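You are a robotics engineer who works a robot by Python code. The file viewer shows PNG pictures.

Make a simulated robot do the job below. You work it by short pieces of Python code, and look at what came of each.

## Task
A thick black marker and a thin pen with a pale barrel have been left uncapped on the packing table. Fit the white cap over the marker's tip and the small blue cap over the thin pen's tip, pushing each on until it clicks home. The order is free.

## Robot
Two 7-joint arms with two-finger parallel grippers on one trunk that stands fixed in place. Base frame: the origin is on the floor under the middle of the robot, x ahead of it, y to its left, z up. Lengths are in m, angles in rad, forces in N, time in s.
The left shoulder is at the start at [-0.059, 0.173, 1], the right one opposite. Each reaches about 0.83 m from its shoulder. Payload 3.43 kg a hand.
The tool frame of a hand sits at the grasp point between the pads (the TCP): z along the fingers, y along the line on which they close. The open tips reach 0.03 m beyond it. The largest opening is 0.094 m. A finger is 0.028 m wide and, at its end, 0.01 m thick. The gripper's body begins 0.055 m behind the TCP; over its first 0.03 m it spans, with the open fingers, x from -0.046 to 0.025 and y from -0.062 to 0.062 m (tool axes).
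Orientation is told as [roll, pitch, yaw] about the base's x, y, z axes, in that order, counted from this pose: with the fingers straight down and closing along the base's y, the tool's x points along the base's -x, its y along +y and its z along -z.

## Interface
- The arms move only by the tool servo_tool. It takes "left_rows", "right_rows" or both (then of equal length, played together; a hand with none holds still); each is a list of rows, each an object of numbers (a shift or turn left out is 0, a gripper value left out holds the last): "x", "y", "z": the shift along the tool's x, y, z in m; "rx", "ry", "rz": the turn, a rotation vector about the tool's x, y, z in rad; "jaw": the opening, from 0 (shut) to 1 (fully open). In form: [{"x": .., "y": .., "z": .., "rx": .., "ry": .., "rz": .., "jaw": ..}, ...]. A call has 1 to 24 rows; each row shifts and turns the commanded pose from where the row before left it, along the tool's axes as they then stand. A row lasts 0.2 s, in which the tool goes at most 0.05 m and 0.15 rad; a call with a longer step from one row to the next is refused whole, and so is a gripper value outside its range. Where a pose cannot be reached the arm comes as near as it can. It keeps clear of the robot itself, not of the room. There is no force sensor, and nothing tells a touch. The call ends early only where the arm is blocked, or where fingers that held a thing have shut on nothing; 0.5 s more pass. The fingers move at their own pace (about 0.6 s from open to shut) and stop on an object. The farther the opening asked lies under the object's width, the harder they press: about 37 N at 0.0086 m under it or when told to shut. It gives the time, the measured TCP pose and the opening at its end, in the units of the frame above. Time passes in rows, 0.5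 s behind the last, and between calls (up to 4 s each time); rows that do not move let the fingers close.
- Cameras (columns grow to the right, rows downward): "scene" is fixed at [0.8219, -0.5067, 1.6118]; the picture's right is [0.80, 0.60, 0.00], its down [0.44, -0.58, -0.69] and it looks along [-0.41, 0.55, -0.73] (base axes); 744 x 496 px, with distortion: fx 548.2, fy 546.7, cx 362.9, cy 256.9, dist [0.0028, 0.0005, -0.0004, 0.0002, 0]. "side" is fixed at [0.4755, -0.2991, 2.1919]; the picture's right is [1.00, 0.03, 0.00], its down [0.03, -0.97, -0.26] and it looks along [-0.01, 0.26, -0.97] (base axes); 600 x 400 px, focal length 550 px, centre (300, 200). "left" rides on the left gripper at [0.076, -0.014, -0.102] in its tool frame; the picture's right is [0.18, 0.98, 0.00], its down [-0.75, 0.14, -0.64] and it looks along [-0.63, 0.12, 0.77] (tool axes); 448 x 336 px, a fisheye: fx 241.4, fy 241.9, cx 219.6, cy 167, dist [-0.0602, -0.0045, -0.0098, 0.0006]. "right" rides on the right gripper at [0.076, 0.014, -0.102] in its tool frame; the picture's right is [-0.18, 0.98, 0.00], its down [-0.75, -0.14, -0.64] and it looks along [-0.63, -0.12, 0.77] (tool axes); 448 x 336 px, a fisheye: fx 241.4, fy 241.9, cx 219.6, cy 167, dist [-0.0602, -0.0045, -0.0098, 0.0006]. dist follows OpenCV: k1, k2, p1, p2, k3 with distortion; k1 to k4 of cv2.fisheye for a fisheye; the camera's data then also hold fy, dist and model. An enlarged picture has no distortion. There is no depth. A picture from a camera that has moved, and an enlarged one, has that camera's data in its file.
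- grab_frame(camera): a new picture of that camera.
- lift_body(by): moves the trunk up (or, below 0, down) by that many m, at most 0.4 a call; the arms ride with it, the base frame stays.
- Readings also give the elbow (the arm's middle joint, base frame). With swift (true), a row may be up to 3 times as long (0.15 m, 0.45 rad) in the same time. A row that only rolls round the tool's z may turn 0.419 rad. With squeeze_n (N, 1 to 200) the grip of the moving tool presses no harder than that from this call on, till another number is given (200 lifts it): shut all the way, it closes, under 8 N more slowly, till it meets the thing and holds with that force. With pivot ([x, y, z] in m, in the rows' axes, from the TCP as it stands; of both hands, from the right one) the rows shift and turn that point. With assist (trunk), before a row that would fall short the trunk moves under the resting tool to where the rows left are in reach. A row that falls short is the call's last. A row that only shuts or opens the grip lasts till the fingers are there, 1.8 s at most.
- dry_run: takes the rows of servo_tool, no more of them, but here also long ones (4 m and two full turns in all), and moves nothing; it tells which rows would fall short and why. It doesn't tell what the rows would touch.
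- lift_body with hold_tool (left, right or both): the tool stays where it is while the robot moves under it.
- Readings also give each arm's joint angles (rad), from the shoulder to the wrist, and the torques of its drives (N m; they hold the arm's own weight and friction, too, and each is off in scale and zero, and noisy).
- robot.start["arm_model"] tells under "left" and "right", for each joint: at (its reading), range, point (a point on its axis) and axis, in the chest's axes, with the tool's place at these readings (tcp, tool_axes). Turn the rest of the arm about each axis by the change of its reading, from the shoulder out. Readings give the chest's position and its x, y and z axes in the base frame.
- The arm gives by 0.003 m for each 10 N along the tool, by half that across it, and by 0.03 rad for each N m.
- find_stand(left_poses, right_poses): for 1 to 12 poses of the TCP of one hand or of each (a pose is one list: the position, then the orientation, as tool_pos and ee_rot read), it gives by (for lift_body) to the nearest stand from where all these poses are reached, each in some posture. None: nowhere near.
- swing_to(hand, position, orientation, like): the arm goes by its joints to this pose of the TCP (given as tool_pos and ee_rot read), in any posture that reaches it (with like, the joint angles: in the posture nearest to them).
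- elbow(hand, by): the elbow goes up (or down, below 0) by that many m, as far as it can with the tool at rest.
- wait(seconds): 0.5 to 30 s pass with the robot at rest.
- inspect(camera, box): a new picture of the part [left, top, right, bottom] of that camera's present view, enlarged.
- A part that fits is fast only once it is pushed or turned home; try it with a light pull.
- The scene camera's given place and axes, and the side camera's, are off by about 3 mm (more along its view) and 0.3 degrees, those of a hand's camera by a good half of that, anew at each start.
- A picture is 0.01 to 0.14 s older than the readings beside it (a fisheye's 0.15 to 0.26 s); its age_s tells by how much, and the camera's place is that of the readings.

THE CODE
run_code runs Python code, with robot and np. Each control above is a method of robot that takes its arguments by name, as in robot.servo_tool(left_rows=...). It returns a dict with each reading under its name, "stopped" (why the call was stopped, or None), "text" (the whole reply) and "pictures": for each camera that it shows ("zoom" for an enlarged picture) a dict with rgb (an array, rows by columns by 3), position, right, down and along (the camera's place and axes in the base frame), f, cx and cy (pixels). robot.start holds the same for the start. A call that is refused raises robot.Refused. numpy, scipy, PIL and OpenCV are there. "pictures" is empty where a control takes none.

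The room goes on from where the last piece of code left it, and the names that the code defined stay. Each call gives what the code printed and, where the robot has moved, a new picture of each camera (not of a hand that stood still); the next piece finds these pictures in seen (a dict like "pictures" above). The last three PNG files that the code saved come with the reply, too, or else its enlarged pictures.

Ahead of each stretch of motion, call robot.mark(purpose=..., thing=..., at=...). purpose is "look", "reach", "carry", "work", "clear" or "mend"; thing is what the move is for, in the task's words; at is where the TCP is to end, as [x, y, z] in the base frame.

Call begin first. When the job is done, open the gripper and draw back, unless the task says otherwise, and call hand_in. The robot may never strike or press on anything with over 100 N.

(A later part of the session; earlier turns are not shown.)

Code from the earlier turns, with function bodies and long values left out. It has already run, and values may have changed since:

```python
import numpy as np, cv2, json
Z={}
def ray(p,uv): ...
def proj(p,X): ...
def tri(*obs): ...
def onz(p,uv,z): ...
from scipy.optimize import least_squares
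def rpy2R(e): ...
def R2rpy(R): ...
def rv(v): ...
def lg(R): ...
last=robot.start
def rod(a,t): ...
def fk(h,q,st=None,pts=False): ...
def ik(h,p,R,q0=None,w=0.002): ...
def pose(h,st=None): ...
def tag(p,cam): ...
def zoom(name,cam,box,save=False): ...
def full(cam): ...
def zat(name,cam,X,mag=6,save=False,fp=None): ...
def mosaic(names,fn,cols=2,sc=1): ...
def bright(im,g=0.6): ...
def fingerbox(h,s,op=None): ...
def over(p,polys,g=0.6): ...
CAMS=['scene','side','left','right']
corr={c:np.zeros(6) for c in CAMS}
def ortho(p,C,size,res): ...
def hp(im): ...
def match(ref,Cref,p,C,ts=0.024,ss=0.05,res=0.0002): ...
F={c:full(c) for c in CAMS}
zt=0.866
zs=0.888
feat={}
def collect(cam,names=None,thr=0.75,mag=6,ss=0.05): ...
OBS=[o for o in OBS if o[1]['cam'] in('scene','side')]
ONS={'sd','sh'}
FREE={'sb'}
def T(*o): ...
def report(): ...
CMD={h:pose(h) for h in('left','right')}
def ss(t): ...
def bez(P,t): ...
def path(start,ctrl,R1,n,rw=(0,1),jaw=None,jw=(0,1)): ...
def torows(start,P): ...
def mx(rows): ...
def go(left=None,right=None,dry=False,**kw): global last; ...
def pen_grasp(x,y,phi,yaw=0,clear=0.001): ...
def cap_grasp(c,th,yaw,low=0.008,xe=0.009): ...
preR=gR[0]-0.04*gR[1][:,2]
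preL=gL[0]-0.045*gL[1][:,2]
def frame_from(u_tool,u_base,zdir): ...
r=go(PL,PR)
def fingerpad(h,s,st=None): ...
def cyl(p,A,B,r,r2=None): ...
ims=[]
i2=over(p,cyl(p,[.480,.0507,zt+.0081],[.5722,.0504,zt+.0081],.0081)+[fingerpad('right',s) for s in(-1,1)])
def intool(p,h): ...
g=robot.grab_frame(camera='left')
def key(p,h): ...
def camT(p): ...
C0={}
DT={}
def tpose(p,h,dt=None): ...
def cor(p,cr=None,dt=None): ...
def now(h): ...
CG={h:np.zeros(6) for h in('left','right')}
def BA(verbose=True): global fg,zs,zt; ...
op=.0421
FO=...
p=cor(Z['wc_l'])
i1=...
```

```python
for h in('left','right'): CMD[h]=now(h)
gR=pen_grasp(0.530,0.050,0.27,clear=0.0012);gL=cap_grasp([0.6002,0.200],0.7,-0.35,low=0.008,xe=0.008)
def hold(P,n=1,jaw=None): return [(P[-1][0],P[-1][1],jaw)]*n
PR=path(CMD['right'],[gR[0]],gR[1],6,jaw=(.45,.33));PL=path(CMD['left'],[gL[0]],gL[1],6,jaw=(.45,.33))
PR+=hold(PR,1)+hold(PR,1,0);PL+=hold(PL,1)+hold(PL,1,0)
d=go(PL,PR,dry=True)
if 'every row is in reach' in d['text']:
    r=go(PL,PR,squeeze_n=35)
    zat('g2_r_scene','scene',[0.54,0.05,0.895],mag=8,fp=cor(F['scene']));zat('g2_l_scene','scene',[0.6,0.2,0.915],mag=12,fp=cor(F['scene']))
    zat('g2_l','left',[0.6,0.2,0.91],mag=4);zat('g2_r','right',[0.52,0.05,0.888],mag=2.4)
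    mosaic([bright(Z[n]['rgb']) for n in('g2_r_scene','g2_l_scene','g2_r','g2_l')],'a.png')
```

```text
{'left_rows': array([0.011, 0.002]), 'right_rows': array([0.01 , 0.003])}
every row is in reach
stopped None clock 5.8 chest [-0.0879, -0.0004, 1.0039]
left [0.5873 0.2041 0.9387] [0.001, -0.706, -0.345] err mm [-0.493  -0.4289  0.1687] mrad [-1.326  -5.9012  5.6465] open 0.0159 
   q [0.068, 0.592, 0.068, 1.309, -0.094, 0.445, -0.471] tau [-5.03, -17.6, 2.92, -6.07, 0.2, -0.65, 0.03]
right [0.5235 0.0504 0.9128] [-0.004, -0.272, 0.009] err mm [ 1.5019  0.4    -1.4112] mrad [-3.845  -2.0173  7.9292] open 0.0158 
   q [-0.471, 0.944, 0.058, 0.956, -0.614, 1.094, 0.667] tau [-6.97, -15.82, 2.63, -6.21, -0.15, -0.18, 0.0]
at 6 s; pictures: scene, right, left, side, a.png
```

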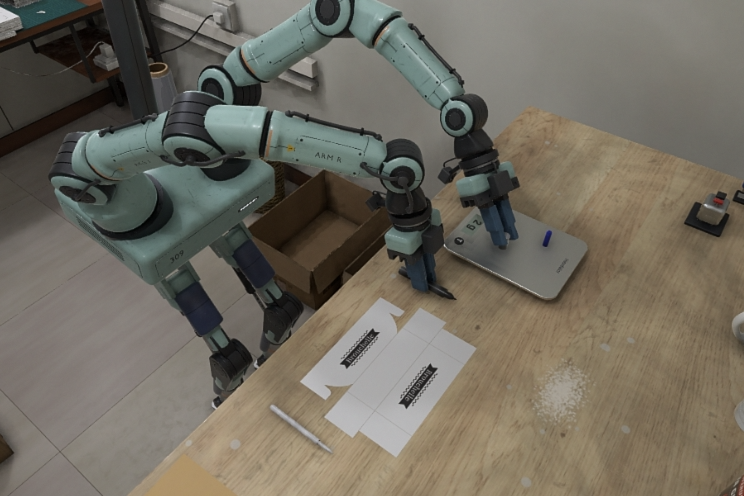

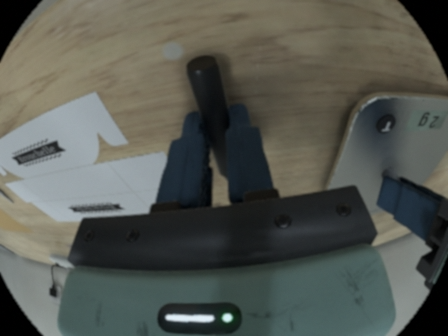

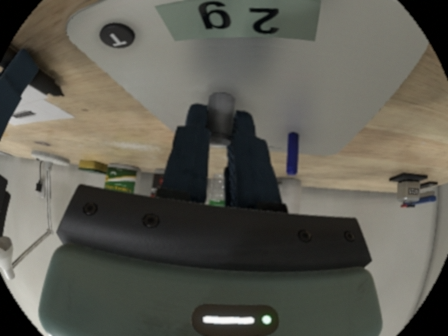

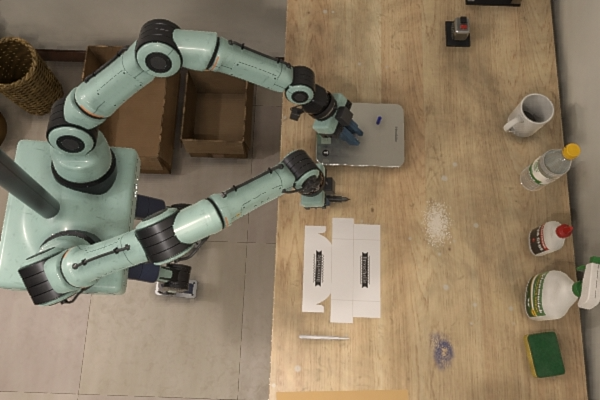

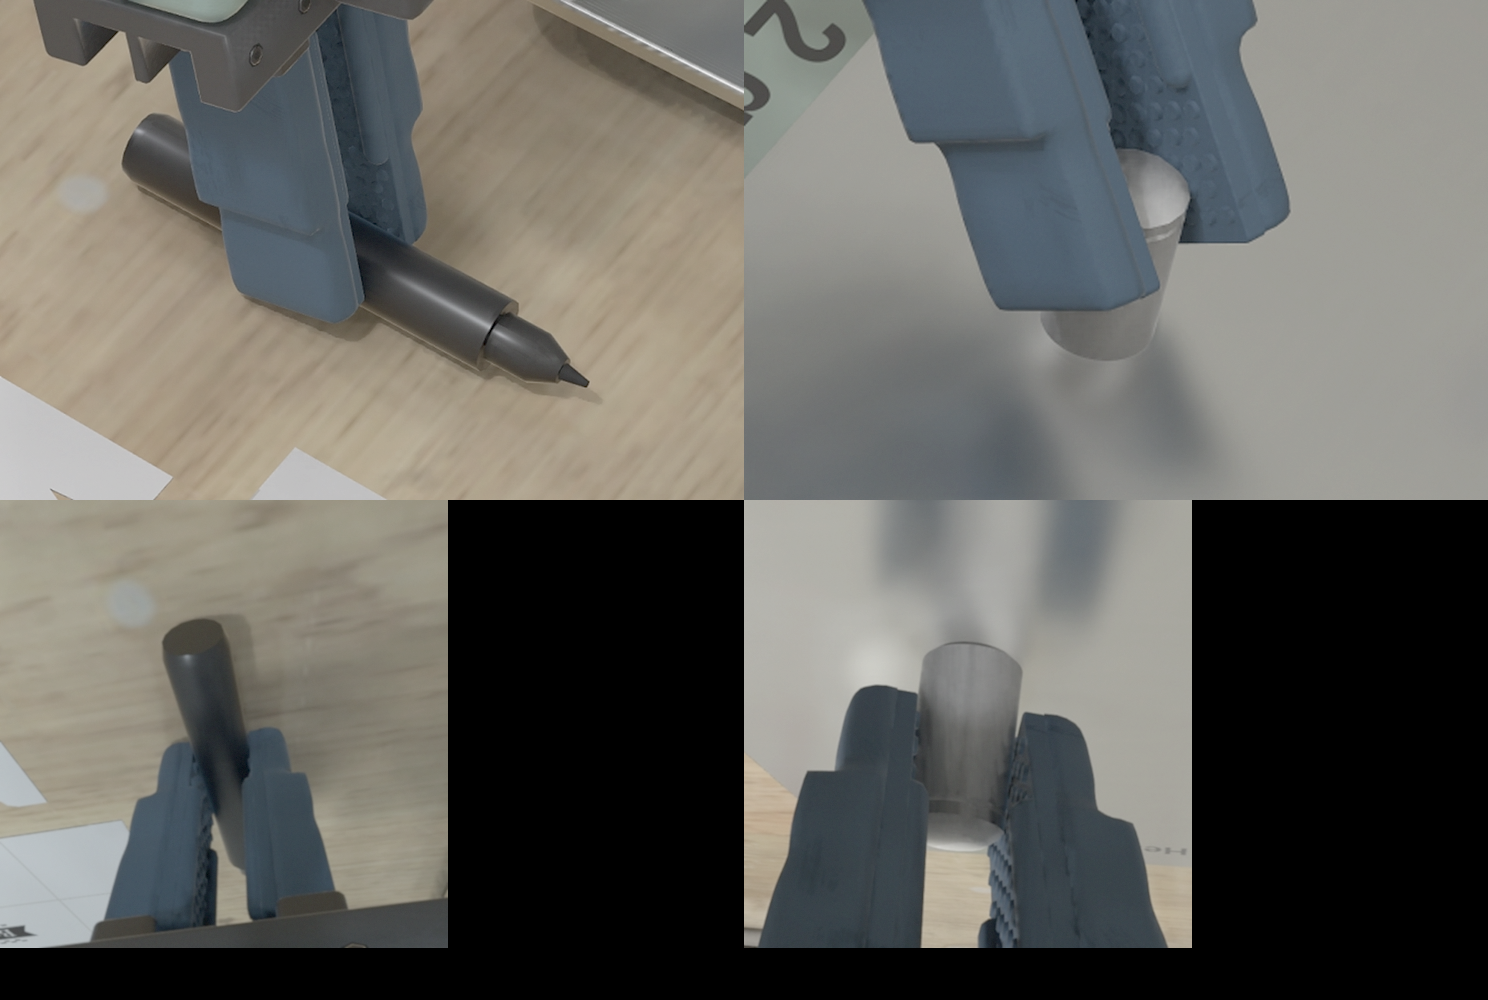

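```python
from scipy.ndimage import map_coordinates,gaussian_filter
def boxes(op):
    B=[]
    for s in(-1,1):
        for (y0,y1,z0,z1,w) in((0.0,.0125,0,.031,.0148),(0,.017,-.056,.006,.016)):
            ys=sorted([s*(op/2+y0),s*(op/2+y1)]);B.append(([-w,ys[0],z0],[w,ys[1],z1]))
    B+=[([-.026,-.055,-.13],[.026,.055,-.053]),([-.048,-.02,-.12],[-.02,.02,-.053]),([.06,-.035,-.14],[.11,.035,-.104])]
    return [(np.array(a),np.array(b)) for a,b in B]
def hidden(q,X):
    hid=np.zeros(len(X),bool)
    for h in('left','right'):
        t,R=tpose(q,h);o=R.T@(q['position']-t);D=(X-t)@R-o
        B=boxes(q.get('ops',{}).get(h,.094))
        for a,b in (B[:-1] if q['cam']==h else B):
            with np.errstate(all='ignore'): t1=(a-o)/D;t2=(b-o)/D
            lo=np.minimum(t1,t2).max(1);hi=np.maximum(t1,t2).min(1);hid|=(lo<hi)&(lo<1)&(hi>0)
    return hid
def tag(p,cam):
    p=dict(p);p['cam']=cam;p['poses']={h:pose(h) for h in('left','right')};p['ops']={h:last[h+'_opening'] for h in('left','right')};return p
for n in('g2_r_scene','g2_l_scene','g2_r','g2_l'): Z[n]=tag(Z[n],Z[n]['cam'])
# profiles: s along +axis from the origin (pen: shoulder, toward tip; cap: mouth, toward closed end)
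MOD={'marker':dict(seg=[(-.088,.0081,-.002,.0081),(.002,.0054,.0095,.0054),(.0165,.00175,.0212,.0008)],rim=[(0,.0081,1)]),
     'pen':dict(seg=[(-.086,.004,-.002,.004),(.002,.0026,.018,.0026)],rim=[(0,.004,1)]),
     'white':dict(seg=[(.001,.0085,.023,.0085)],rim=[(0,.0085,-1)]),
     'blue':dict(seg=[(.001,.0048,.026,.0048)],rim=[(0,.0048,-1)])}
def outline(q,O,a,M,dr=None):
    v=q['position']-O;h=a@v;v=v-a*h;D=np.linalg.norm(v);v=v/D;u=np.cross(a,v);X=[];Tn=[];G=[]
    for i,(s0,r0,s1,r1) in enumerate(M['seg']):
        n=int(np.clip((s1-s0)/.0008,5,50));s=np.linspace(s0,s1,n);r=np.linspace(r0,r1,n)+(0 if dr is None else dr[i]);sl=(r1-r0)/(s1-s0)
        k=np.clip((r+sl*(h-s))/D,-.99,.99)
        for sg in(-1,1):
            e=sg*np.sqrt(1-k*k)[:,None]*u+k[:,None]*v;X.append(O+s[:,None]*a+r[:,None]*e);Tn.append(a+sl*e);G+=[(i,sg)]*n
    for s,r,sg in M['rim']:
        r=r+(0 if dr is None else dr[0])
        t=np.linspace(-1.1,1.1,15)[:,None]
        if sg*(h-s)>0: t=np.r_[t,np.linspace(1.9,2.25,4)[:,None],-np.linspace(1.9,2.25,4)[:,None]] if sg>0 else t+np.pi
        X.append(O+s*a+r*(np.cos(t)*v+np.sin(t)*u));Tn.append(-np.sin(t)*v+np.cos(t)*u);G+=[(9,0)]*len(t)
    return np.concatenate(X),np.concatenate(Tn),np.array(G)
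def fit(names,O,a,model,wins=(.0015,.0008,.0004,.0003),fitr=False,pa=0.05,pp=0.005,quiet=False):
    M=MOD[model];O=np.array(O,float);a=np.array(a,float);a/=np.linalg.norm(a)
    b1=np.cross(a,[.3,.5,.8]);b1/=np.linalg.norm(b1);b2=np.cross(a,b1);ns=len(M['seg'])
    Q=[cor(Z[n]) for n in names];I=[gaussian_filter(np.log(q['rgb'].astype(float)+12),(1,1,0)) for q in Q]
    def un(x):
        d=a+x[3]*b1+x[4]*b2;return O+x[:3],d/np.linalg.norm(d),x[5:]
    x=np.zeros(5+ns)
    for w in wins:
        E=[];o,d,dr=un(x)
        for q,im in zip(Q,I):
            X,Tn,G=outline(q,o,d,M,dr);uv=proj(q,X);t=proj(q,X+1e-4*Tn)-uv;t/=np.linalg.norm(t,axis=1)[:,None];n=np.c_[-t[:,1],t[:,0]]
            sc=q['f']/((X-q['position'])@q['along']);W=max(3,w*np.median(sc));s=np.arange(-W,W+.01,.25)
            g=0
            for off in(-1.5,0,1.5):
                S=(uv+off*t)[:,None,:]+s[None,:,None]*n[:,None,:]-.5
                g=g+np.stack([np.gradient(map_coordinates(im[...,c],[S[...,1],S[...,0]],order=1,mode='nearest'),axis=1) for c in range(3)],-1)
            g=gaussian_filter(np.linalg.norm(g,axis=-1),(0,2));j=g.argmax(1)
            ok=(~hidden(q,X))&(uv[:,0]>3)&(uv[:,1]>3)&(uv[:,0]<im.shape[1]-3)&(uv[:,1]<im.shape[0]-3)&(j>0)&(j<len(s)-1)&(g.max(1)>.02)
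            E.append((ok,uv+s[j][:,None]*n,n,sc,np.minimum(1,g.max(1)/.08)))
        def res(x):
            o,d,dr=un(x);out=[]
            for q,(ok,e,n,sc,wt) in zip(Q,E):
                X=outline(q,o,d,M,dr)[0]
                out.append((((proj(q,X)-e)*n).sum(1)/sc*wt)[ok] if len(X)==len(e) else np.zeros(ok.sum()))
            return out
        f=lambda x:np.r_[np.concatenate(res(x))/.00012,x[:3]/pp,x[3:5]/pa,x[5:]/(.001 if fitr else .00001)]
        s=least_squares(f,x,x_scale=.001,loss='cauchy',f_scale=max(1.5,w/.0003));x=s.x
    o,d,dr=un(x)
    if not quiet: print(model,'O',o,'a',d,'dr',dr*1000,[(n,len(e),round(float(np.median(np.abs(e)))*1000,2) if len(e) else None) for n,e in zip(names,res(x))])
    return o,d
def draw(n,objs,g=.6):
    q=cor(Z[n]);im=bright(q['rgb'],g).copy()
    for o,d,m in objs:
        X=outline(q,o,d,MOD[m])[0];X=X[~hidden(q,X)]
        if len(X):
            for uv in proj(q,X): cv2.circle(im,tuple(int(v) for v in np.round((uv-.5)*16)),10,(255,30,30),-1,cv2.LINE_AA,4)
    return im
m0=fit(['marker_scene','marker_side','mk_r'],[.5723,.05,.8885],[1,0,0],'marker',fitr=True)
p0=fit(['pen_scene','pen_side'],[.5703,-.2802,.884],[1,0,0],'pen',fitr=True)
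w0=fit(['wcap_scene','wcap_side','wc_l'],[.6002,.2,.899],[0,0,1],'white',fitr=True)
zat('b_l','left',[.66,.25,.916],mag=5)
b0=fit(['bcap_scene','bcap_side'],[.66,.25,.899],[0,0,1],'blue',fitr=True)
mosaic([draw('marker_scene',[m0+('marker',)]),draw('pen_scene',[p0+('pen',)]),draw('wcap_scene',[w0+('white',)]),draw('bcap_scene',[b0+('blue',)])],'a.png')
mosaic([draw('b_l',[b0+('blue',)])],'b.png',1,1.6)
```

```text
marker O [0.5722 0.0499 0.8887] a [ 1.      0.0005 -0.0016] dr [-0.0749  0.0774  0.1128] [('marker_scene', 138, 0.06), ('marker_side', 142, 0.01), ('mk_r', 131, 0.12)]
pen O [ 0.5702 -0.2803  0.8842] a [ 1.      0.0001 -0.0035] dr [-0.4078 -0.4646] [('pen_scene', 155, 0.08), ('pen_side', 151, 0.07)]
white O [0.6001 0.2003 0.8987] a [ 0.0019 -0.004   1.    ] dr [-0.0839] [('wcap_scene', 64, 0.06), ('wcap_side', 39, 0.04), ('wc_l', 69, 0.1)]
blue O [0.6604 0.2501 0.8988] a [-0.0004  0.0024  1.    ] dr [-0.0293] [('bcap_scene', 77, 0.04), ('bcap_side', 77, 0.04)]
at 6 s; pictures: a.png, b.png
```

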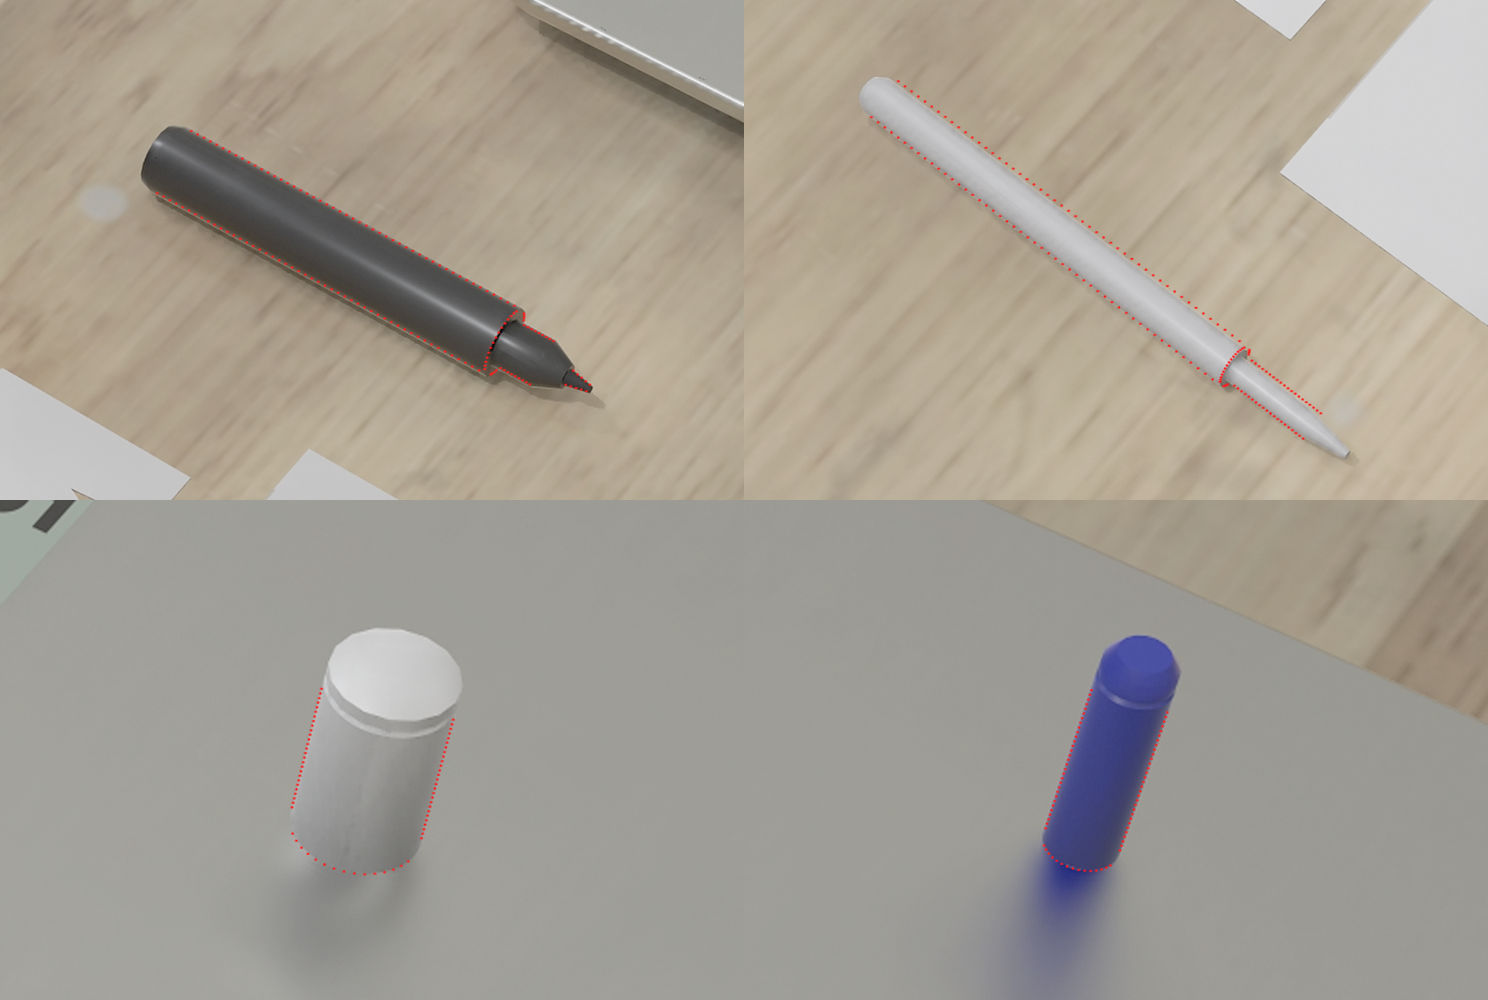

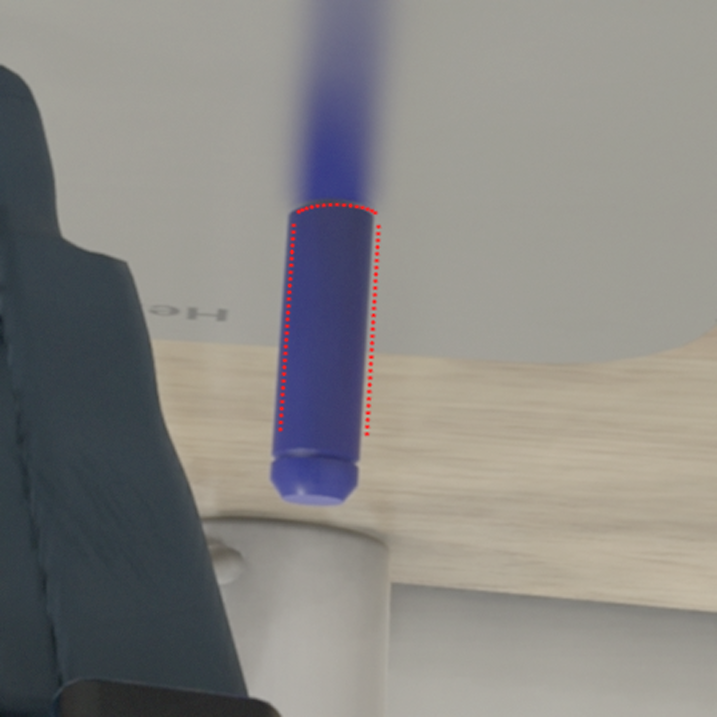

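```python
MOD['marker']=dict(seg=[(-.088,.00803,-.002,.00803),(.002,.00548,.0095,.00548),(.0165,.00186,.0212,.0009)],rim=[(0,.00803,1)])
MOD['pen']=dict(seg=[(-.086,.0036,-.002,.0036),(.002,.00215,.016,.00215),(.019,.0019,.0255,.0009)],rim=[(0,.0036,1)])
MOD['white']=dict(seg=[(.001,.00842,.023,.00842)],rim=[(0,.00842,-1)])
for c in('left','right'): collect(c,ss=0.036,thr=.78)
ol,orr=.0159,.0158
FO+=[(Z['g2_r_scene'],'right',-1,-1,orr,(363,303)),(Z['g2_r_scene'],'right',1,-1,orr,(405,248)),
(Z['g2_l_scene'],'left',-1,-1,ol,(416,292)),(Z['g2_l_scene'],'left',1,-1,ol,(506,242))]
BA()
zat('g2_r_side','side',[0.56,0.05,0.89],mag=12,fp=cor(F['side']));zat('g2_l_side','side',[0.6,0.2,0.91],mag=14,fp=cor(F['side']))
m1=fit(['g2_r_scene','g2_r_side','g2_r'],*m0,'marker')
w1=fit(['g2_l_scene','g2_l_side','g2_l'],*w0,'white')
def inhand(h,o):
    t,R=now(h);return R.T@(o[0]-t),R.T@o[1]
HR=inhand('right',m1);HL=inhand('left',w1);print(HR,HL)
mosaic([draw(n,[m1+('marker',)]) for n in('g2_r_scene','g2_r_side','g2_r')]+[draw(n,[w1+('white',)]) for n in('g2_l_scene','g2_l_side','g2_l')],'a.png',3,.8)
```

```text
left p2 0.42 [-0.0405 -1.0223]
left p3 0.85 [ 0.1905 -1.5711]
left l3 0.8 [ 0.045  -1.1729]
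left salt 0.85 [ 1.7356 -2.0507]
left sb 0.62 [-0.5533 -0.8353]
left sd 0.66 [-0.9586 -0.9866]
left sh 0.13 [-0.4587  4.7361]
right p1 0.4 [0.393  0.2326]
right p2 0.12 [-2.3948  0.6556]
right p6 0.89 [0.6485 1.575 ]
right p7 0.97 [0.475  0.5537]
right l1 0.98 [0.4571 1.2287]
right d1 0.64 [ 1.0454 -1.955 ]
right sb 0.91 [-0.4766 -0.8062]
zt 0.88028 0.00051 zs 0.89844 finger [0.0138 0.0009 0.0298] cost 33.83976952608951
scene [ 2.5158  1.4147  1.579  -3.7174  3.8388  5.6023] rms mm 0.029317990998904586
side [ 1.9305 -0.9498 -1.0112 -1.8973 -3.6499  1.143 ] rms mm 0.0278607701194091
left [-2.4507  0.424   0.1448 -1.2607  0.7299 -1.2934] rms mm 0.11813071544340084
right [ 0.5202  1.8654  0.937  -0.9489 -2.4096  1.3278] rms mm 0.0644134865569157
finger res [[-0.01, 0.14], [-0.06, -0.37], [0.11, -0.03], [-0.07, 0.01], [-0.13, 0.03], [0.07, 0.08], [0.02, 0.19], [-0.04, -0.46], [0.04, 0.01], [-0.13, 0.0], [0.04, -0.08], [0.15, 0.11], [-0.06, -0.22], [0.09, 0.01], [0.01, -0.05], [-0.16, -0.05], [-0.03, -0.01], [0.23, 0.0], [-0.04, -0.07], [0.21, -0.05], [0.18, 0.09], [0.09, -0.01], [0.05, -0.04], [-0.1, 0.04], [0.04, 0.11], [-0.06, -0.07], [-0.07, -0.12], [0.07, -0.55], [0.38, 0.57], [0.02, -0.31], [-0.13, 0.15]]
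given cam res [[ 0.46 -0.33  0.14  0.32 -0.19  0.66]
 [-0.33  0.45  0.01  0.56 -0.71 -0.45]
 [-0.54  0.71 -0.49  0.53  0.89 -1.03]
 [ 0.37 -0.37  0.06 -0.04  0.66  0.33]
 [ 1.06 -0.17  0.13 -0.06 -0.32  0.46]
 [-0.11  0.07 -0.12 -0.16 -0.67  0.09]]
left [-0.23  0.13 -0.73 -0.57  0.11 -0.43]
right [-0.25 -0.58  0.37  0.63  0.13  0.9 ]
left [ 0.09 -0.45  0.01 -0.05 -0.4   0.5 ]
right [-0.12  0.25  0.25 -0.5  -0.8  -0.56]
left [ 0.29  0.6  -0.33 -0.04  0.17  0.12]
right [-0.79 -0.29  0.61  0.46  0.6  -0.97]
marker O [0.5722 0.0504 0.8885] a [ 1.      0.0058 -0.0031] dr [0.0046 0.0043 0.0005] [('g2_r_scene', 89, 0.1), ('g2_r_side', 64, 0.05), ('g2_r', 74, 0.06)]
white O [0.6    0.2003 0.8988] a [ 0.0277 -0.0118  0.9995] dr [-0.0004] [('g2_l_scene', 36, 0.07), ('g2_l_side', 9, 0.08), ('g2_l', 23, 0.07)]
(array([-0.041 , -0.    ,  0.0372]), array([-0.9625, -0.0011,  0.2711])) (array([ 0.0157, -0.    ,  0.0386]), array([-0.6712, -0.0011, -0.7412]))
at 6 s; pictures: a.png
```

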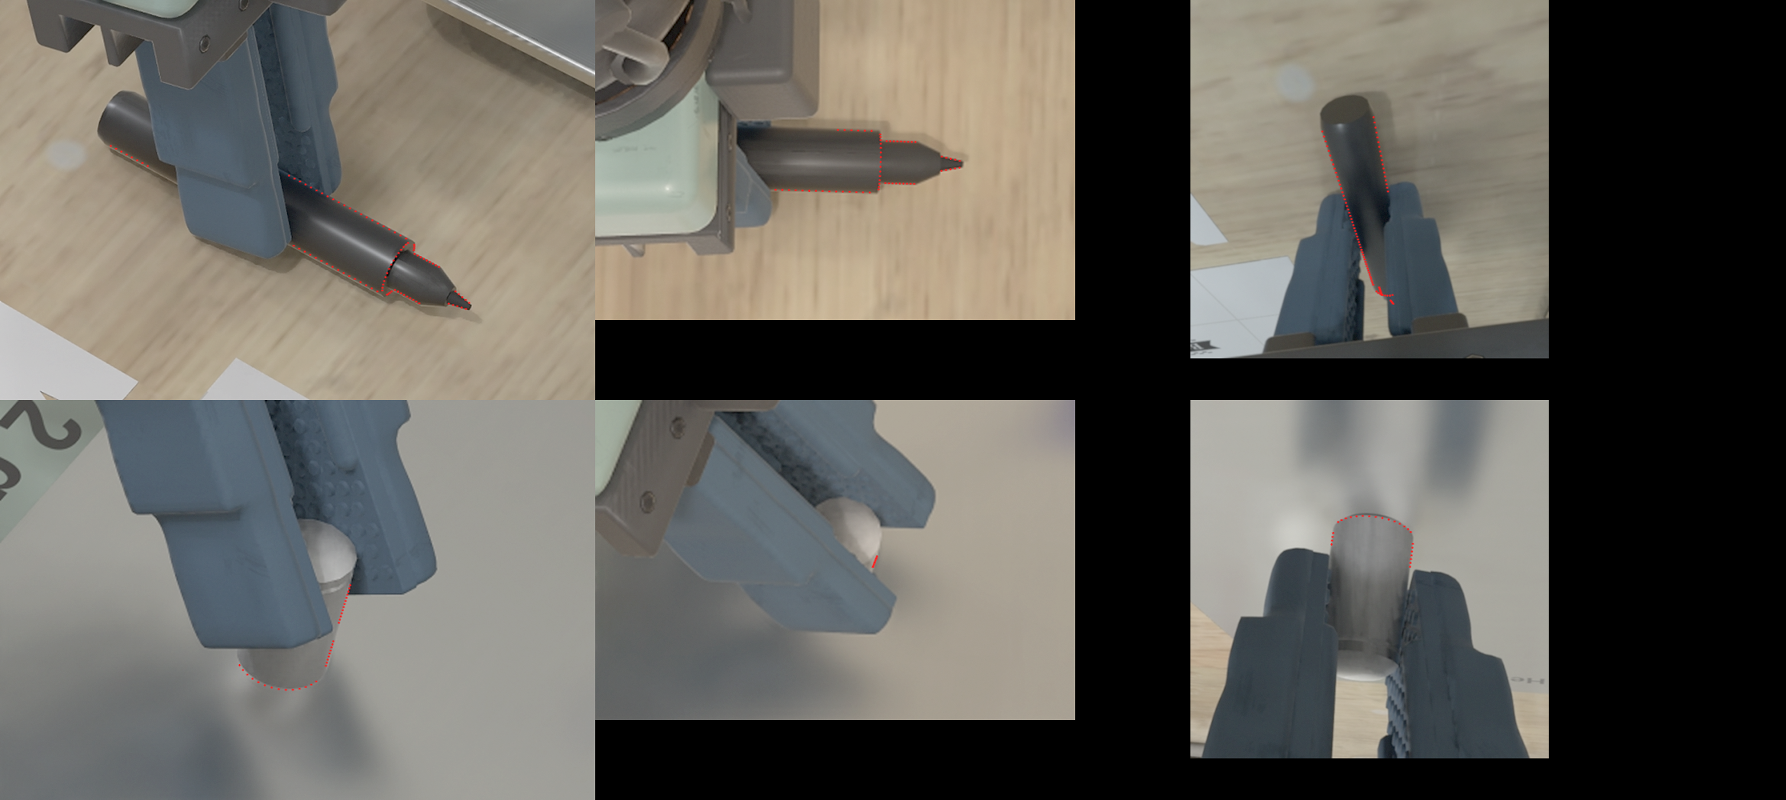

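```python
from scipy.spatial import cKDTree
def handpts(op):
    P=[]
    for a,b in boxes(op)+[(np.array([-.045,-.045,-.25]),np.array([.045,.045,-.13])),(np.array([.03,-.015,-.15]),np.array([.09,.015,-.11]))]:
        g=[np.linspace(a[i],b[i],max(2,int((b[i]-a[i])/.008)+1)) for i in range(3)];P.append(np.stack(np.meshgrid(*g),-1).reshape(-1,3))
    return np.concatenate(P)
def check(PL,PR,objs=None,every=1):
    q={h:np.array(last[h+'_joint angles']) for h in('left','right')};n=len(PL or PR)
    for i in range(n):
        W={};s=''
        for h,P in(('left',PL),('right',PR)):
            t,R=(P[i][:2] if P else now(h));X=handpts(max(last[h+'_opening'],.094*(P[i][2] or 0) if P else 0))
            if objs and objs.get(h): o,d,s0,s1=objs[h];X=np.r_[X,o+np.linspace(s0,s1,15)[:,None]*d]
            W[h]=X@R.T+t;q[h],e=ik(h,t,R,q[h]);s+=f' {h[0]} zmin {W[h][:,2].min():.3f} q {np.round(q[h],2)}'
        if i%every==0 or i==n-1: print(i,'gap %.3f'%cKDTree(W['left']).query(W['right'])[0].min(),s)
def joinposes(HR,HL,J,el,bR,bL,gap):
    a=np.array([0,np.cos(el),np.sin(el)]);J=np.array(J,float)
    RR=frame_from(HR[1],a,[np.cos(bR),0,-np.sin(bR)]);RL=frame_from(HL[1],a,[np.cos(bL),0,-np.sin(bL)])
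    return (J-RR@HR[0],RR),(J+gap*a-RL@HL[0],RL),a
# the commanded pose, carried on from the start without re-basing
def compose(start,rows):
    p,R=start
    for r_ in rows: p=p+R@np.array([r_['x'],r_['y'],r_['z']]);R=R@rv([r_['rx'],r_['ry'],r_['rz']])
    return p,R
PURE={}
for h,g,pre,Rpre in(('left',gL,preL,rpy2R([0,-.7,-.35])),('right',gR,preR,rpy2R([0,-.28,0]))):
    s0=tpose(Z['f_left1'],h);c1=compose(s0,torows(pose(h,robot.start),[(pre,Rpre,None)]))
    PURE[h]=compose(c1,torows(tpose(Z['wc_l'],h),[(g[0],g[1],None)]))
    print(h,'actual - commanded',(now(h)[0]-PURE[h][0])*1000,lg(now(h)[1]@PURE[h][1].T)*1000)
    CMD[h]=PURE[h]
jR,jL,ax=joinposes(HR,HL,[0.535,0.085,0.98],0.2,1.1,0.75,0.030)
PR=path(CMD['right'],[CMD['right'][0]+[-.01,0,.08],jR[0]+[0,-.01,0],jR[0]],jR[1],20,rw=(.08,1))
PL=path(CMD['left'],[CMD['left'][0]+[0,0,.08],jL[0]+ax*.05,jL[0]],jL[1],20,rw=(.08,.95))
check(PL,PR,{'right':HR+(-.092,.022),'left':HL+(0,.028)});go(PL,PR,dry=True);
```

```text
left actual - commanded [-0.2601 -0.1302 -1.017 ] [ 0.4944 -0.3469  2.048 ]
right actual - commanded [ 0.4204 -0.1278 -0.8377] [-1.6248 -2.3493  3.3335]
0 gap 0.059  l zmin 0.902 q [ 0.07  0.59  0.07  1.31 -0.09  0.45 -0.47] r zmin 0.882 q [-0.47  0.94  0.06  0.96 -0.61  1.1   0.67]
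1 gap 0.059  l zmin 0.906 q [ 0.07  0.58  0.07  1.3  -0.09  0.47 -0.47] r zmin 0.887 q [-0.48  0.93  0.06  0.96 -0.61  1.11  0.67]
2 gap 0.060  l zmin 0.913 q [ 0.06  0.57  0.07  1.29 -0.08  0.49 -0.45] r zmin 0.894 q [-0.48  0.92  0.06  0.97 -0.62  1.11  0.65]
3 gap 0.061  l zmin 0.922 q [ 0.06  0.57  0.07  1.26 -0.06  0.54 -0.41] r zmin 0.902 q [-0.48  0.89  0.07  0.99 -0.63  1.1   0.61]
4 gap 0.062  l zmin 0.931 q [ 0.06  0.56  0.07  1.24 -0.03  0.59 -0.36] r zmin 0.911 q [-0.48  0.86  0.08  1.02 -0.64  1.08  0.56]
5 gap 0.063  l zmin 0.941 q [ 0.06  0.55  0.07  1.22  0.01  0.64 -0.3 ] r zmin 0.920 q [-0.47  0.83  0.1   1.06 -0.66  1.05  0.49]
6 gap 0.066  l zmin 0.950 q [ 0.06  0.54  0.07  1.2   0.06  0.7  -0.23] r zmin 0.929 q [-0.46  0.79  0.12  1.1  -0.68  1.01  0.41]
7 gap 0.072  l zmin 0.956 q [ 0.07  0.53  0.07  1.19  0.11  0.74 -0.14] r zmin 0.936 q [-0.44  0.75  0.14  1.15 -0.7   0.97  0.32]
8 gap 0.080  l zmin 0.961 q [ 0.08  0.52  0.07  1.2   0.17  0.78 -0.06] r zmin 0.941 q [-0.42  0.72  0.17  1.2  -0.72  0.92  0.22]
9 gap 0.084  l zmin 0.965 q [0.09 0.5  0.07 1.21 0.23 0.8  0.03] r zmin 0.946 q [-0.39  0.69  0.2   1.24 -0.73  0.87  0.1 ]
10 gap 0.075  l zmin 0.968 q [0.11 0.49 0.08 1.24 0.29 0.81 0.11] r zmin 0.949 q [-0.35  0.66  0.24  1.28 -0.74  0.82 -0.03]
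11 gap 0.067  l zmin 0.971 q [0.12 0.47 0.08 1.27 0.36 0.82 0.19] r zmin 0.951 q [-0.3   0.65  0.28  1.31 -0.74  0.77 -0.16]
12 gap 0.058  l zmin 0.972 q [0.14 0.46 0.09 1.31 0.43 0.81 0.26] r zmin 0.952 q [-0.25  0.63  0.33  1.33 -0.73  0.73 -0.29]
13 gap 0.050  l zmin 0.971 q [0.15 0.44 0.1  1.35 0.49 0.79 0.32] r zmin 0.952 q [-0.2   0.63  0.38  1.35 -0.72  0.7  -0.43]
14 gap 0.041  l zmin 0.969 q [0.16 0.44 0.1  1.39 0.55 0.78 0.37] r zmin 0.952 q [-0.15  0.63  0.43  1.36 -0.71  0.68 -0.56]
15 gap 0.030  l zmin 0.968 q [0.17 0.43 0.11 1.42 0.6  0.76 0.41] r zmin 0.952 q [-0.11  0.63  0.48  1.36 -0.7   0.67 -0.68]
16 gap 0.021  l zmin 0.967 q [0.17 0.43 0.12 1.44 0.64 0.74 0.44] r zmin 0.952 q [-0.07  0.64  0.52  1.36 -0.69  0.67 -0.78]
17 gap 0.014  l zmin 0.966 q [0.17 0.43 0.13 1.46 0.67 0.73 0.46] r zmin 0.952 q [-0.05  0.65  0.55  1.36 -0.68  0.67 -0.85]
18 gap 0.009  l zmin 0.965 q [0.17 0.43 0.13 1.46 0.68 0.72 0.47] r zmin 0.952 q [-0.03  0.66  0.57  1.36 -0.68  0.67 -0.9 ]
19 gap 0.008  l zmin 0.965 q [0.17 0.43 0.13 1.47 0.68 0.72 0.47] r zmin 0.952 q [-0.02  0.66  0.58  1.36 -0.68  0.67 -0.92]
{'left_rows': array([0.01 , 0.145]), 'right_rows': array([0.009, 0.129])}
every row is in reach
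at 6 s; pictures: scene, side
```

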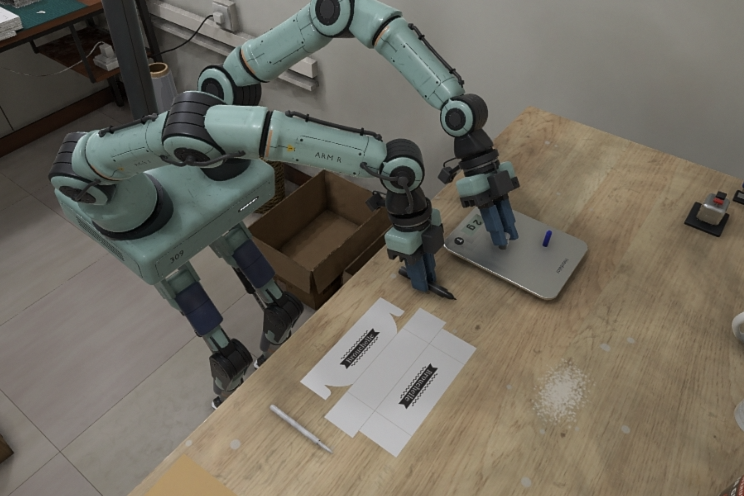

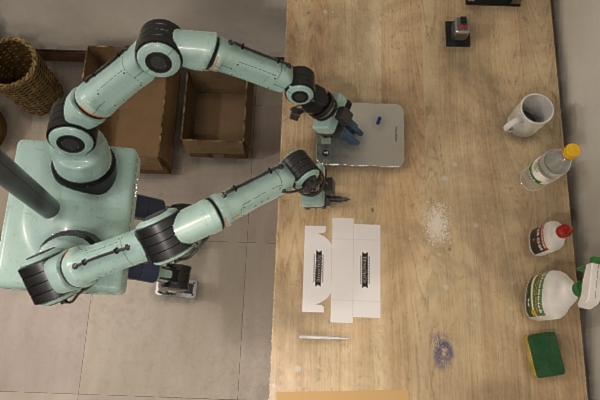

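```python
robot.mark(purpose='carry',thing='white cap to the tip of the thick black marker',at=[float(v) for v in jL[0]])
r=go(PL,PR)
def world(h,H):
    t,R=now(h);return t+R@H[0],R@H[1]
def shots(k,mid=None):
    m=world('right',HR);w=world('left',HL);c=(m[0]+w[0])/2 if mid is None else mid
    zat(k+'_scene','scene',c,mag=9,fp=cor(F['scene']));zat(k+'_side','side',c,mag=9,fp=cor(F['side']))
    zat(k+'_l','left',c,mag=3.2);zat(k+'_r','right',m[0]-.03*m[1],mag=2.6)
    return m,w
m,w=shots('j1')
mosaic([draw('j1_'+n,[m+('marker',),w+('white',)]) for n in('scene','side','l','r')],'a.png')
```

```text
stopped None clock 10.2 chest [-0.0879, -0.0005, 1.0039]
left [0.5241 0.1498 1.0043] [-0.885, 0.364, 0.947] err mm [-0.2828 -1.0533  1.1407] mrad [ 1.8349 -0.4082  0.8142] open 0.0159 
   q [0.166, 0.433, 0.129, 1.461, 0.674, 0.717, 0.471] tau [-4.62, -16.13, 3.53, -5.73, 0.65, -0.06, 0.04]
right [0.5245 0.0328 0.9921] [-0.521, -0.441, 1.708] err mm [0.8548 0.7509 0.4325] mrad [ 0.0573  2.322  -1.4667] open 0.0158 
   q [-0.038, 0.654, 0.555, 1.356, -0.651, 0.661, -0.932] tau [-6.13, -14.96, 5.42, -5.05, 0.01, -0.86, 0.03]
at 10 s; pictures: scene, right, left, side, a.png
```

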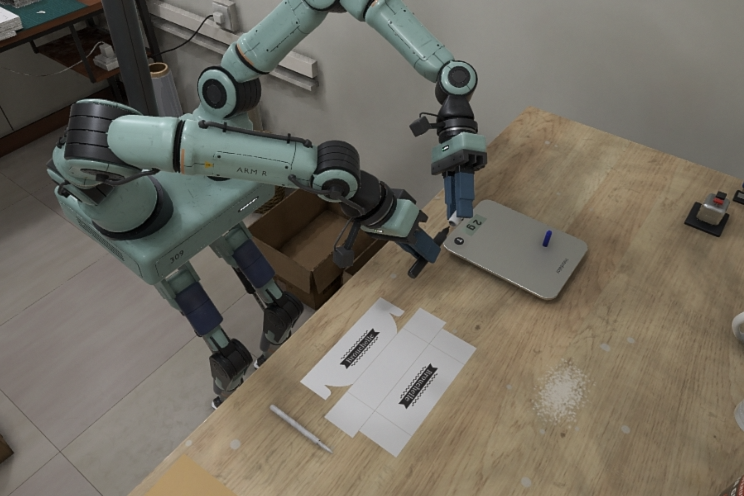

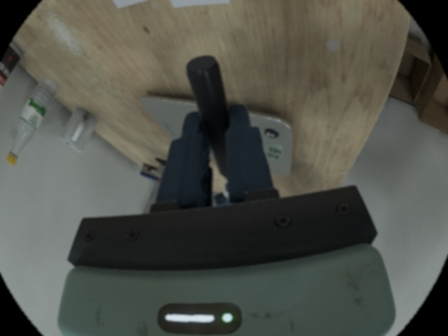

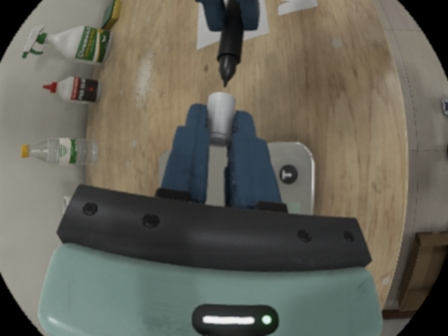

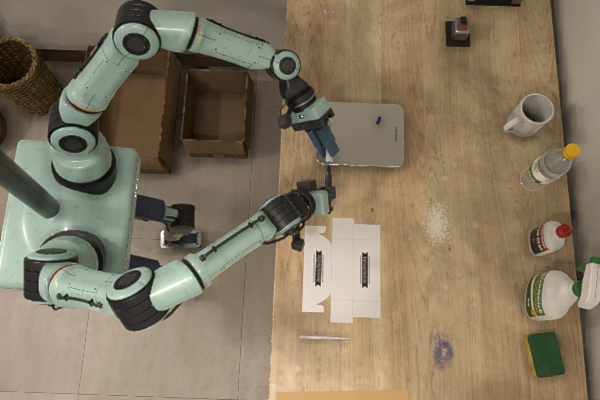

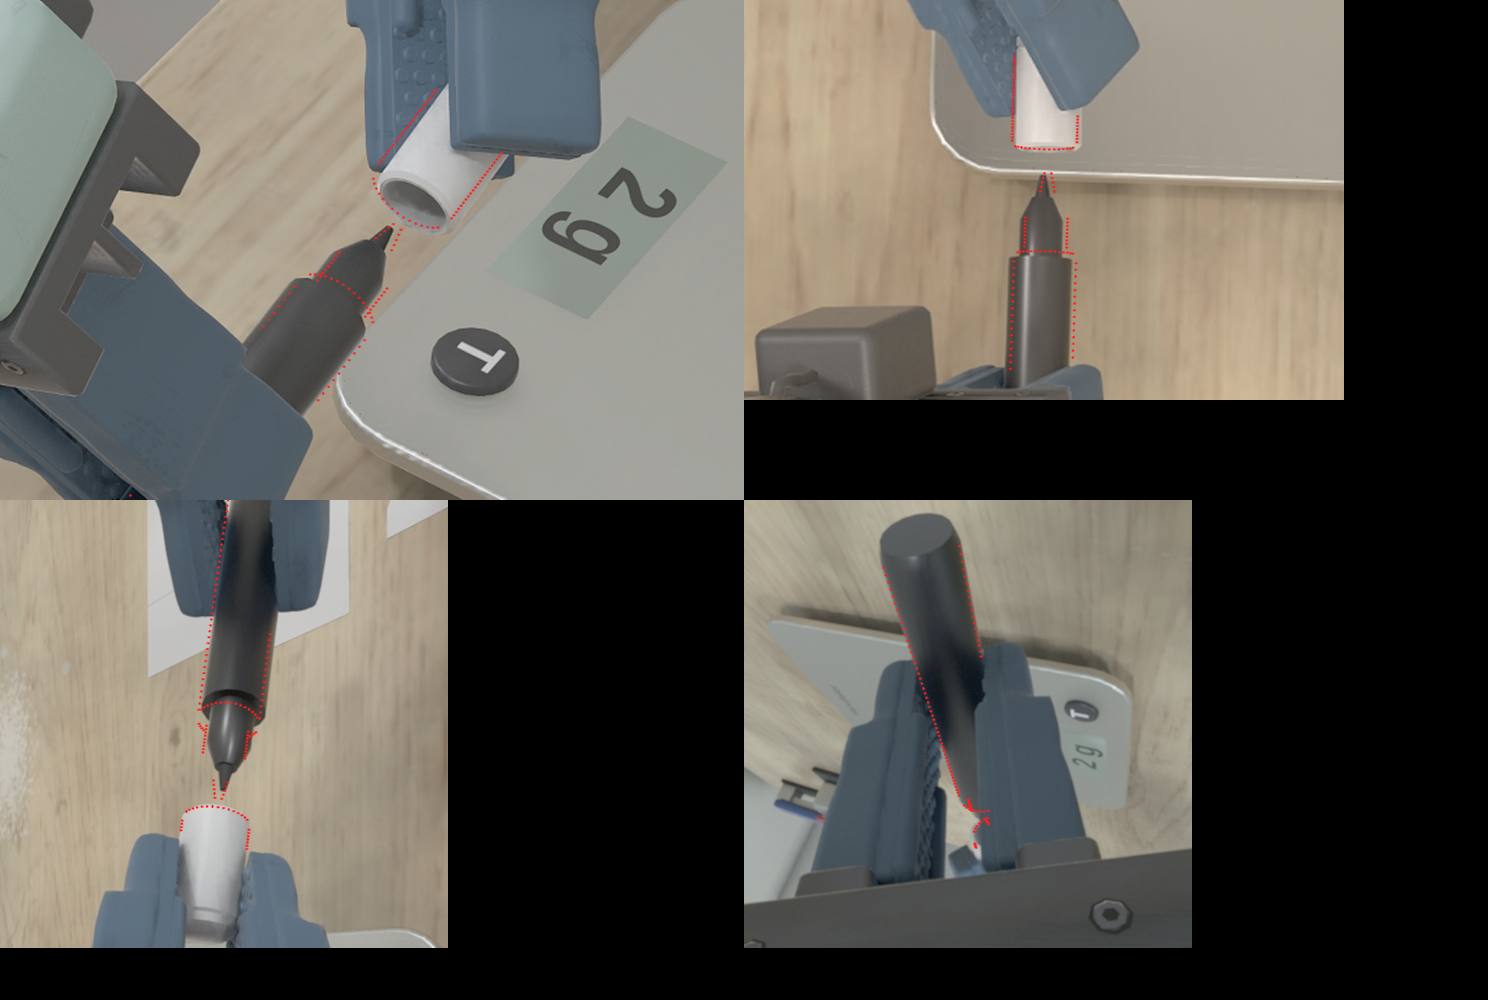

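```python
import io,contextlib
def quiet(f,*a,**k):
    with contextlib.redirect_stdout(io.StringIO()): return f(*a,**k)
n0=len(OBS)
for c in('left','right'): quiet(collect,c,ss=0.036,thr=.8)
print([(o[1]['cam'],o[0]) for o in OBS[n0:]])
BA(False);print({h:(now(h)[0]-CMD[h][0])*1000 for h in('left','right')})
zat('j1_scene2','scene',w[0],mag=16,fp=cor(F['scene']));zat('j1_side2','side',w[0],mag=16,fp=cor(F['side']))
def rel(m,w):
    d=w[0]-m[0];s=d@m[1];print('  gap %.2f mm'%(s*1000),'lateral',(d-s*m[1])*1000,'tilt mrad',(w[1]-m[1])*1000)
m2=fit(['j1_scene','j1_side'],*m,'marker',wins=(.0025,.0015,.0008,.0004,.0003));w2=fit(['j1_scene2','j1_side2'],*w,'white',wins=(.0015,.001,.0005,.0003));rel(m2,w2)
print(inhand('right',m2),inhand('left',w2))
m3=fit(['j1_scene','j1_side','j1_l'],*m2,'marker');w3=fit(['j1_scene2','j1_side2','j1_l'],*w2,'white',wins=(.001,.0005,.0003));rel(m3,w3)
print(inhand('right',m3),inhand('left',w3))
mosaic([draw('j1_'+n,[m3+('marker',),w3+('white',)],g=.9) for n in('scene2','side2','l','r')],'a.png')
```

```text
[('left', 'p1'), ('left', 'p3'), ('left', 'salt'), ('left', 'sb'), ('right', 'sb'), ('right', 'sh')]
zt 0.88057 0.00045 zs 0.89884 finger [0.0138 0.0009 0.0296] cost 47.49781711210243
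scene [ 2.5446  1.5094  1.5635 -3.5951  3.7706  6.064 ] rms mm 0.02979505355677209
side [ 1.6636 -0.8343 -1.1983 -2.0195 -3.9273  1.5343] rms mm 0.027515991610654315
left [-2.5302  0.4029  0.1381 -1.4699  0.4718 -1.2802] rms mm 0.11794412267151472
right [ 0.5101  1.7991  0.7801 -1.3151 -2.4889  1.0698] rms mm 0.06498913847254612
{'left': array([ 0.3142,  0.172 , -0.0184]), 'right': array([-0.4243, -0.4234, -0.3532])}
marker O [0.5346 0.0845 0.9797] a [-0.0011  0.979   0.2036] dr [0.1184 0.0036 0.0017] [('j1_scene', 50, 0.05), ('j1_side', 74, 0.06)]
white O [0.5358 0.1143 0.9857] a [-0.025   0.9764  0.2147] dr [0.1529] [('j1_scene2', 59, 0.0), ('j1_side2', 44, 0.04)]
  gap 30.34 mm lateral [ 1.1833  0.0493 -0.2304] tilt mrad [-23.8857  -2.689   11.0732]
(array([-0.041 , -0.0001,  0.0372]), array([-0.964 , -0.0007,  0.2657])) (array([ 0.0156, -0.0003,  0.0392]), array([-0.6502,  0.005 , -0.7598]))
marker O [0.5346 0.0848 0.9794] a [-0.0019  0.9765  0.2157] dr [ 0.0974  0.0064 -0.0008] [('j1_scene', 50, 0.08), ('j1_side', 74, 0.06), ('j1_l', 93, 0.07)]
white O [0.5358 0.1144 0.9856] a [-0.0254  0.976   0.2161] dr [0.1391] [('j1_scene2', 58, 0.03), ('j1_side2', 44, 0.04), ('j1_l', 26, 0.02)]
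  gap 30.22 mm lateral [ 1.2158  0.0826 -0.3631] tilt mrad [-23.4232  -0.4213   0.4249]
(array([-0.0411,  0.0001,  0.0375]), array([-0.967 , -0.0057,  0.2548])) (array([ 0.0155, -0.0001,  0.0392]), array([-0.6493,  0.0041, -0.7606]))
at 10 s; pictures: a.png
```

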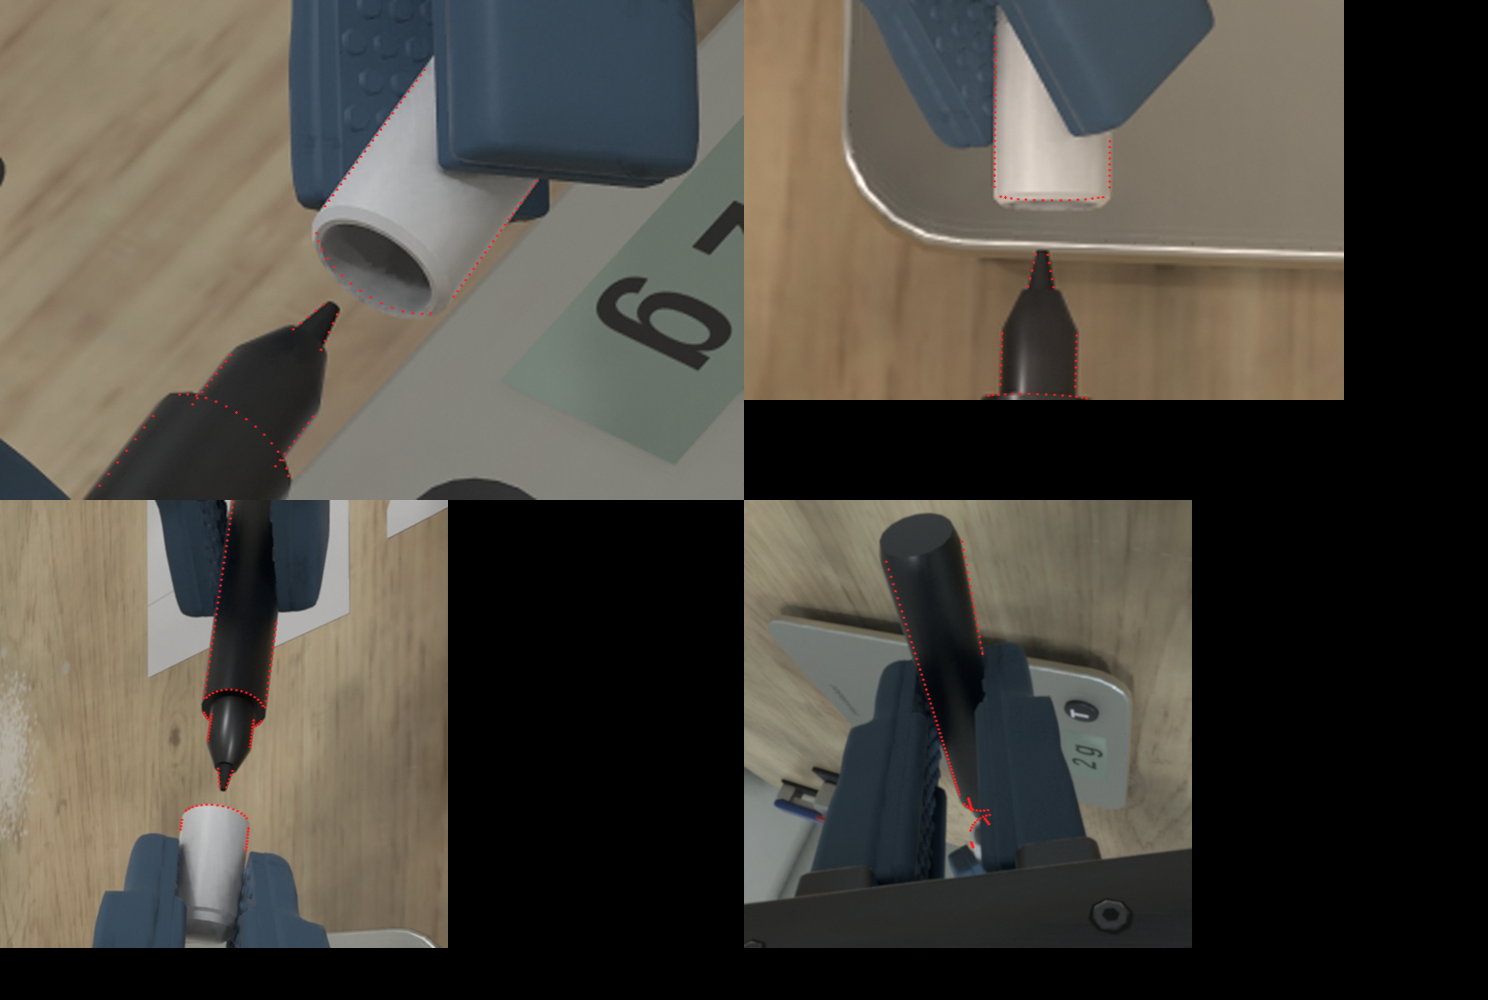

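```python
HR=(np.array([-.041,0,.0373]),np.array([-.9637,0,.267]));HL=(np.array([.0157,0,.0395]),np.array([-.649,0,-.7608]))
def unit(v): return np.array(v)/np.linalg.norm(v)
def push_path(m,w,gaps,ramp):
    # left hand rows: cap mouth w brought onto the axis of m, at the given gaps from the shoulder
    d=w[0]-m[0];s0=d@m[1];lat=d-s0*m[1];om=np.cross(w[1],m[1]);p0,Rc=CMD['left'];P=[]
    for g,k in zip(gaps,ramp):
        Rk=rv(om*k);P.append((w[0]-lat*k+(g-s0)*m[1]+Rk@(p0-w[0]),Rk@Rc,None))
    return P
mm=((m2[0]+m3[0])/2,unit(world('right',HR)[1]));ww=(w3[0]-.0004*w3[1],unit(world('left',HL)[1]));rel(mm,ww)
ax=mm[1]
gaps=np.array([28.5,25.5,21.5,17,12.5,8.5,5,2,-.5,-2.5,-4])/1000
PL=push_path(mm,ww,gaps,[.25,.65,1]+[1]*8)
robot.mark(purpose='work',thing='push the white cap onto the marker until it clicks',at=[float(v) for v in PL[-1][0]])
r=go(PL)
m,w=shots('j2');zat('j2_scene2','scene',m[0],mag=16,fp=cor(F['scene']));zat('j2_side2','side',m[0],mag=16,fp=cor(F['side']));zat('j2_l2','left',m[0],mag=6)
mosaic([bright(Z['j2_'+n]['rgb'],.7) for n in('scene2','side2','l2','r')],'a.png')
```

```text
gap 29.90 mm lateral [ 1.1861  0.0301 -0.1385] tilt mrad [-21.6047  -3.9737  17.1943]
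stopped None clock 12.6 chest [-0.0879, -0.0004, 1.0039]
left [0.523  0.1215 0.9946] [-0.894, 0.38, 0.929] err mm [-1.0997  3.3349 -1.2366] mrad [ 1.6091 -2.0134  7.265 ] open 0.0159 
   q [0.136, 0.452, 0.15, 1.491, 0.693, 0.663, 0.468] tau [-6.81, -14.06, 5.34, -4.68, 0.72, 0.9, 0.0]
right [0.5241 0.0297 0.9907] [-0.517, -0.437, 1.706] err mm [ 0.4548 -2.3491 -0.9675] mrad [-4.3991  5.3628 -1.7719] open 0.0158 
   q [-0.037, 0.653, 0.552, 1.358, -0.653, 0.665, -0.932] tau [-8.21, -14.75, 7.48, -4.97, 0.48, -1.48, 0.01]
at 13 s; pictures: scene, left, side, a.png
```

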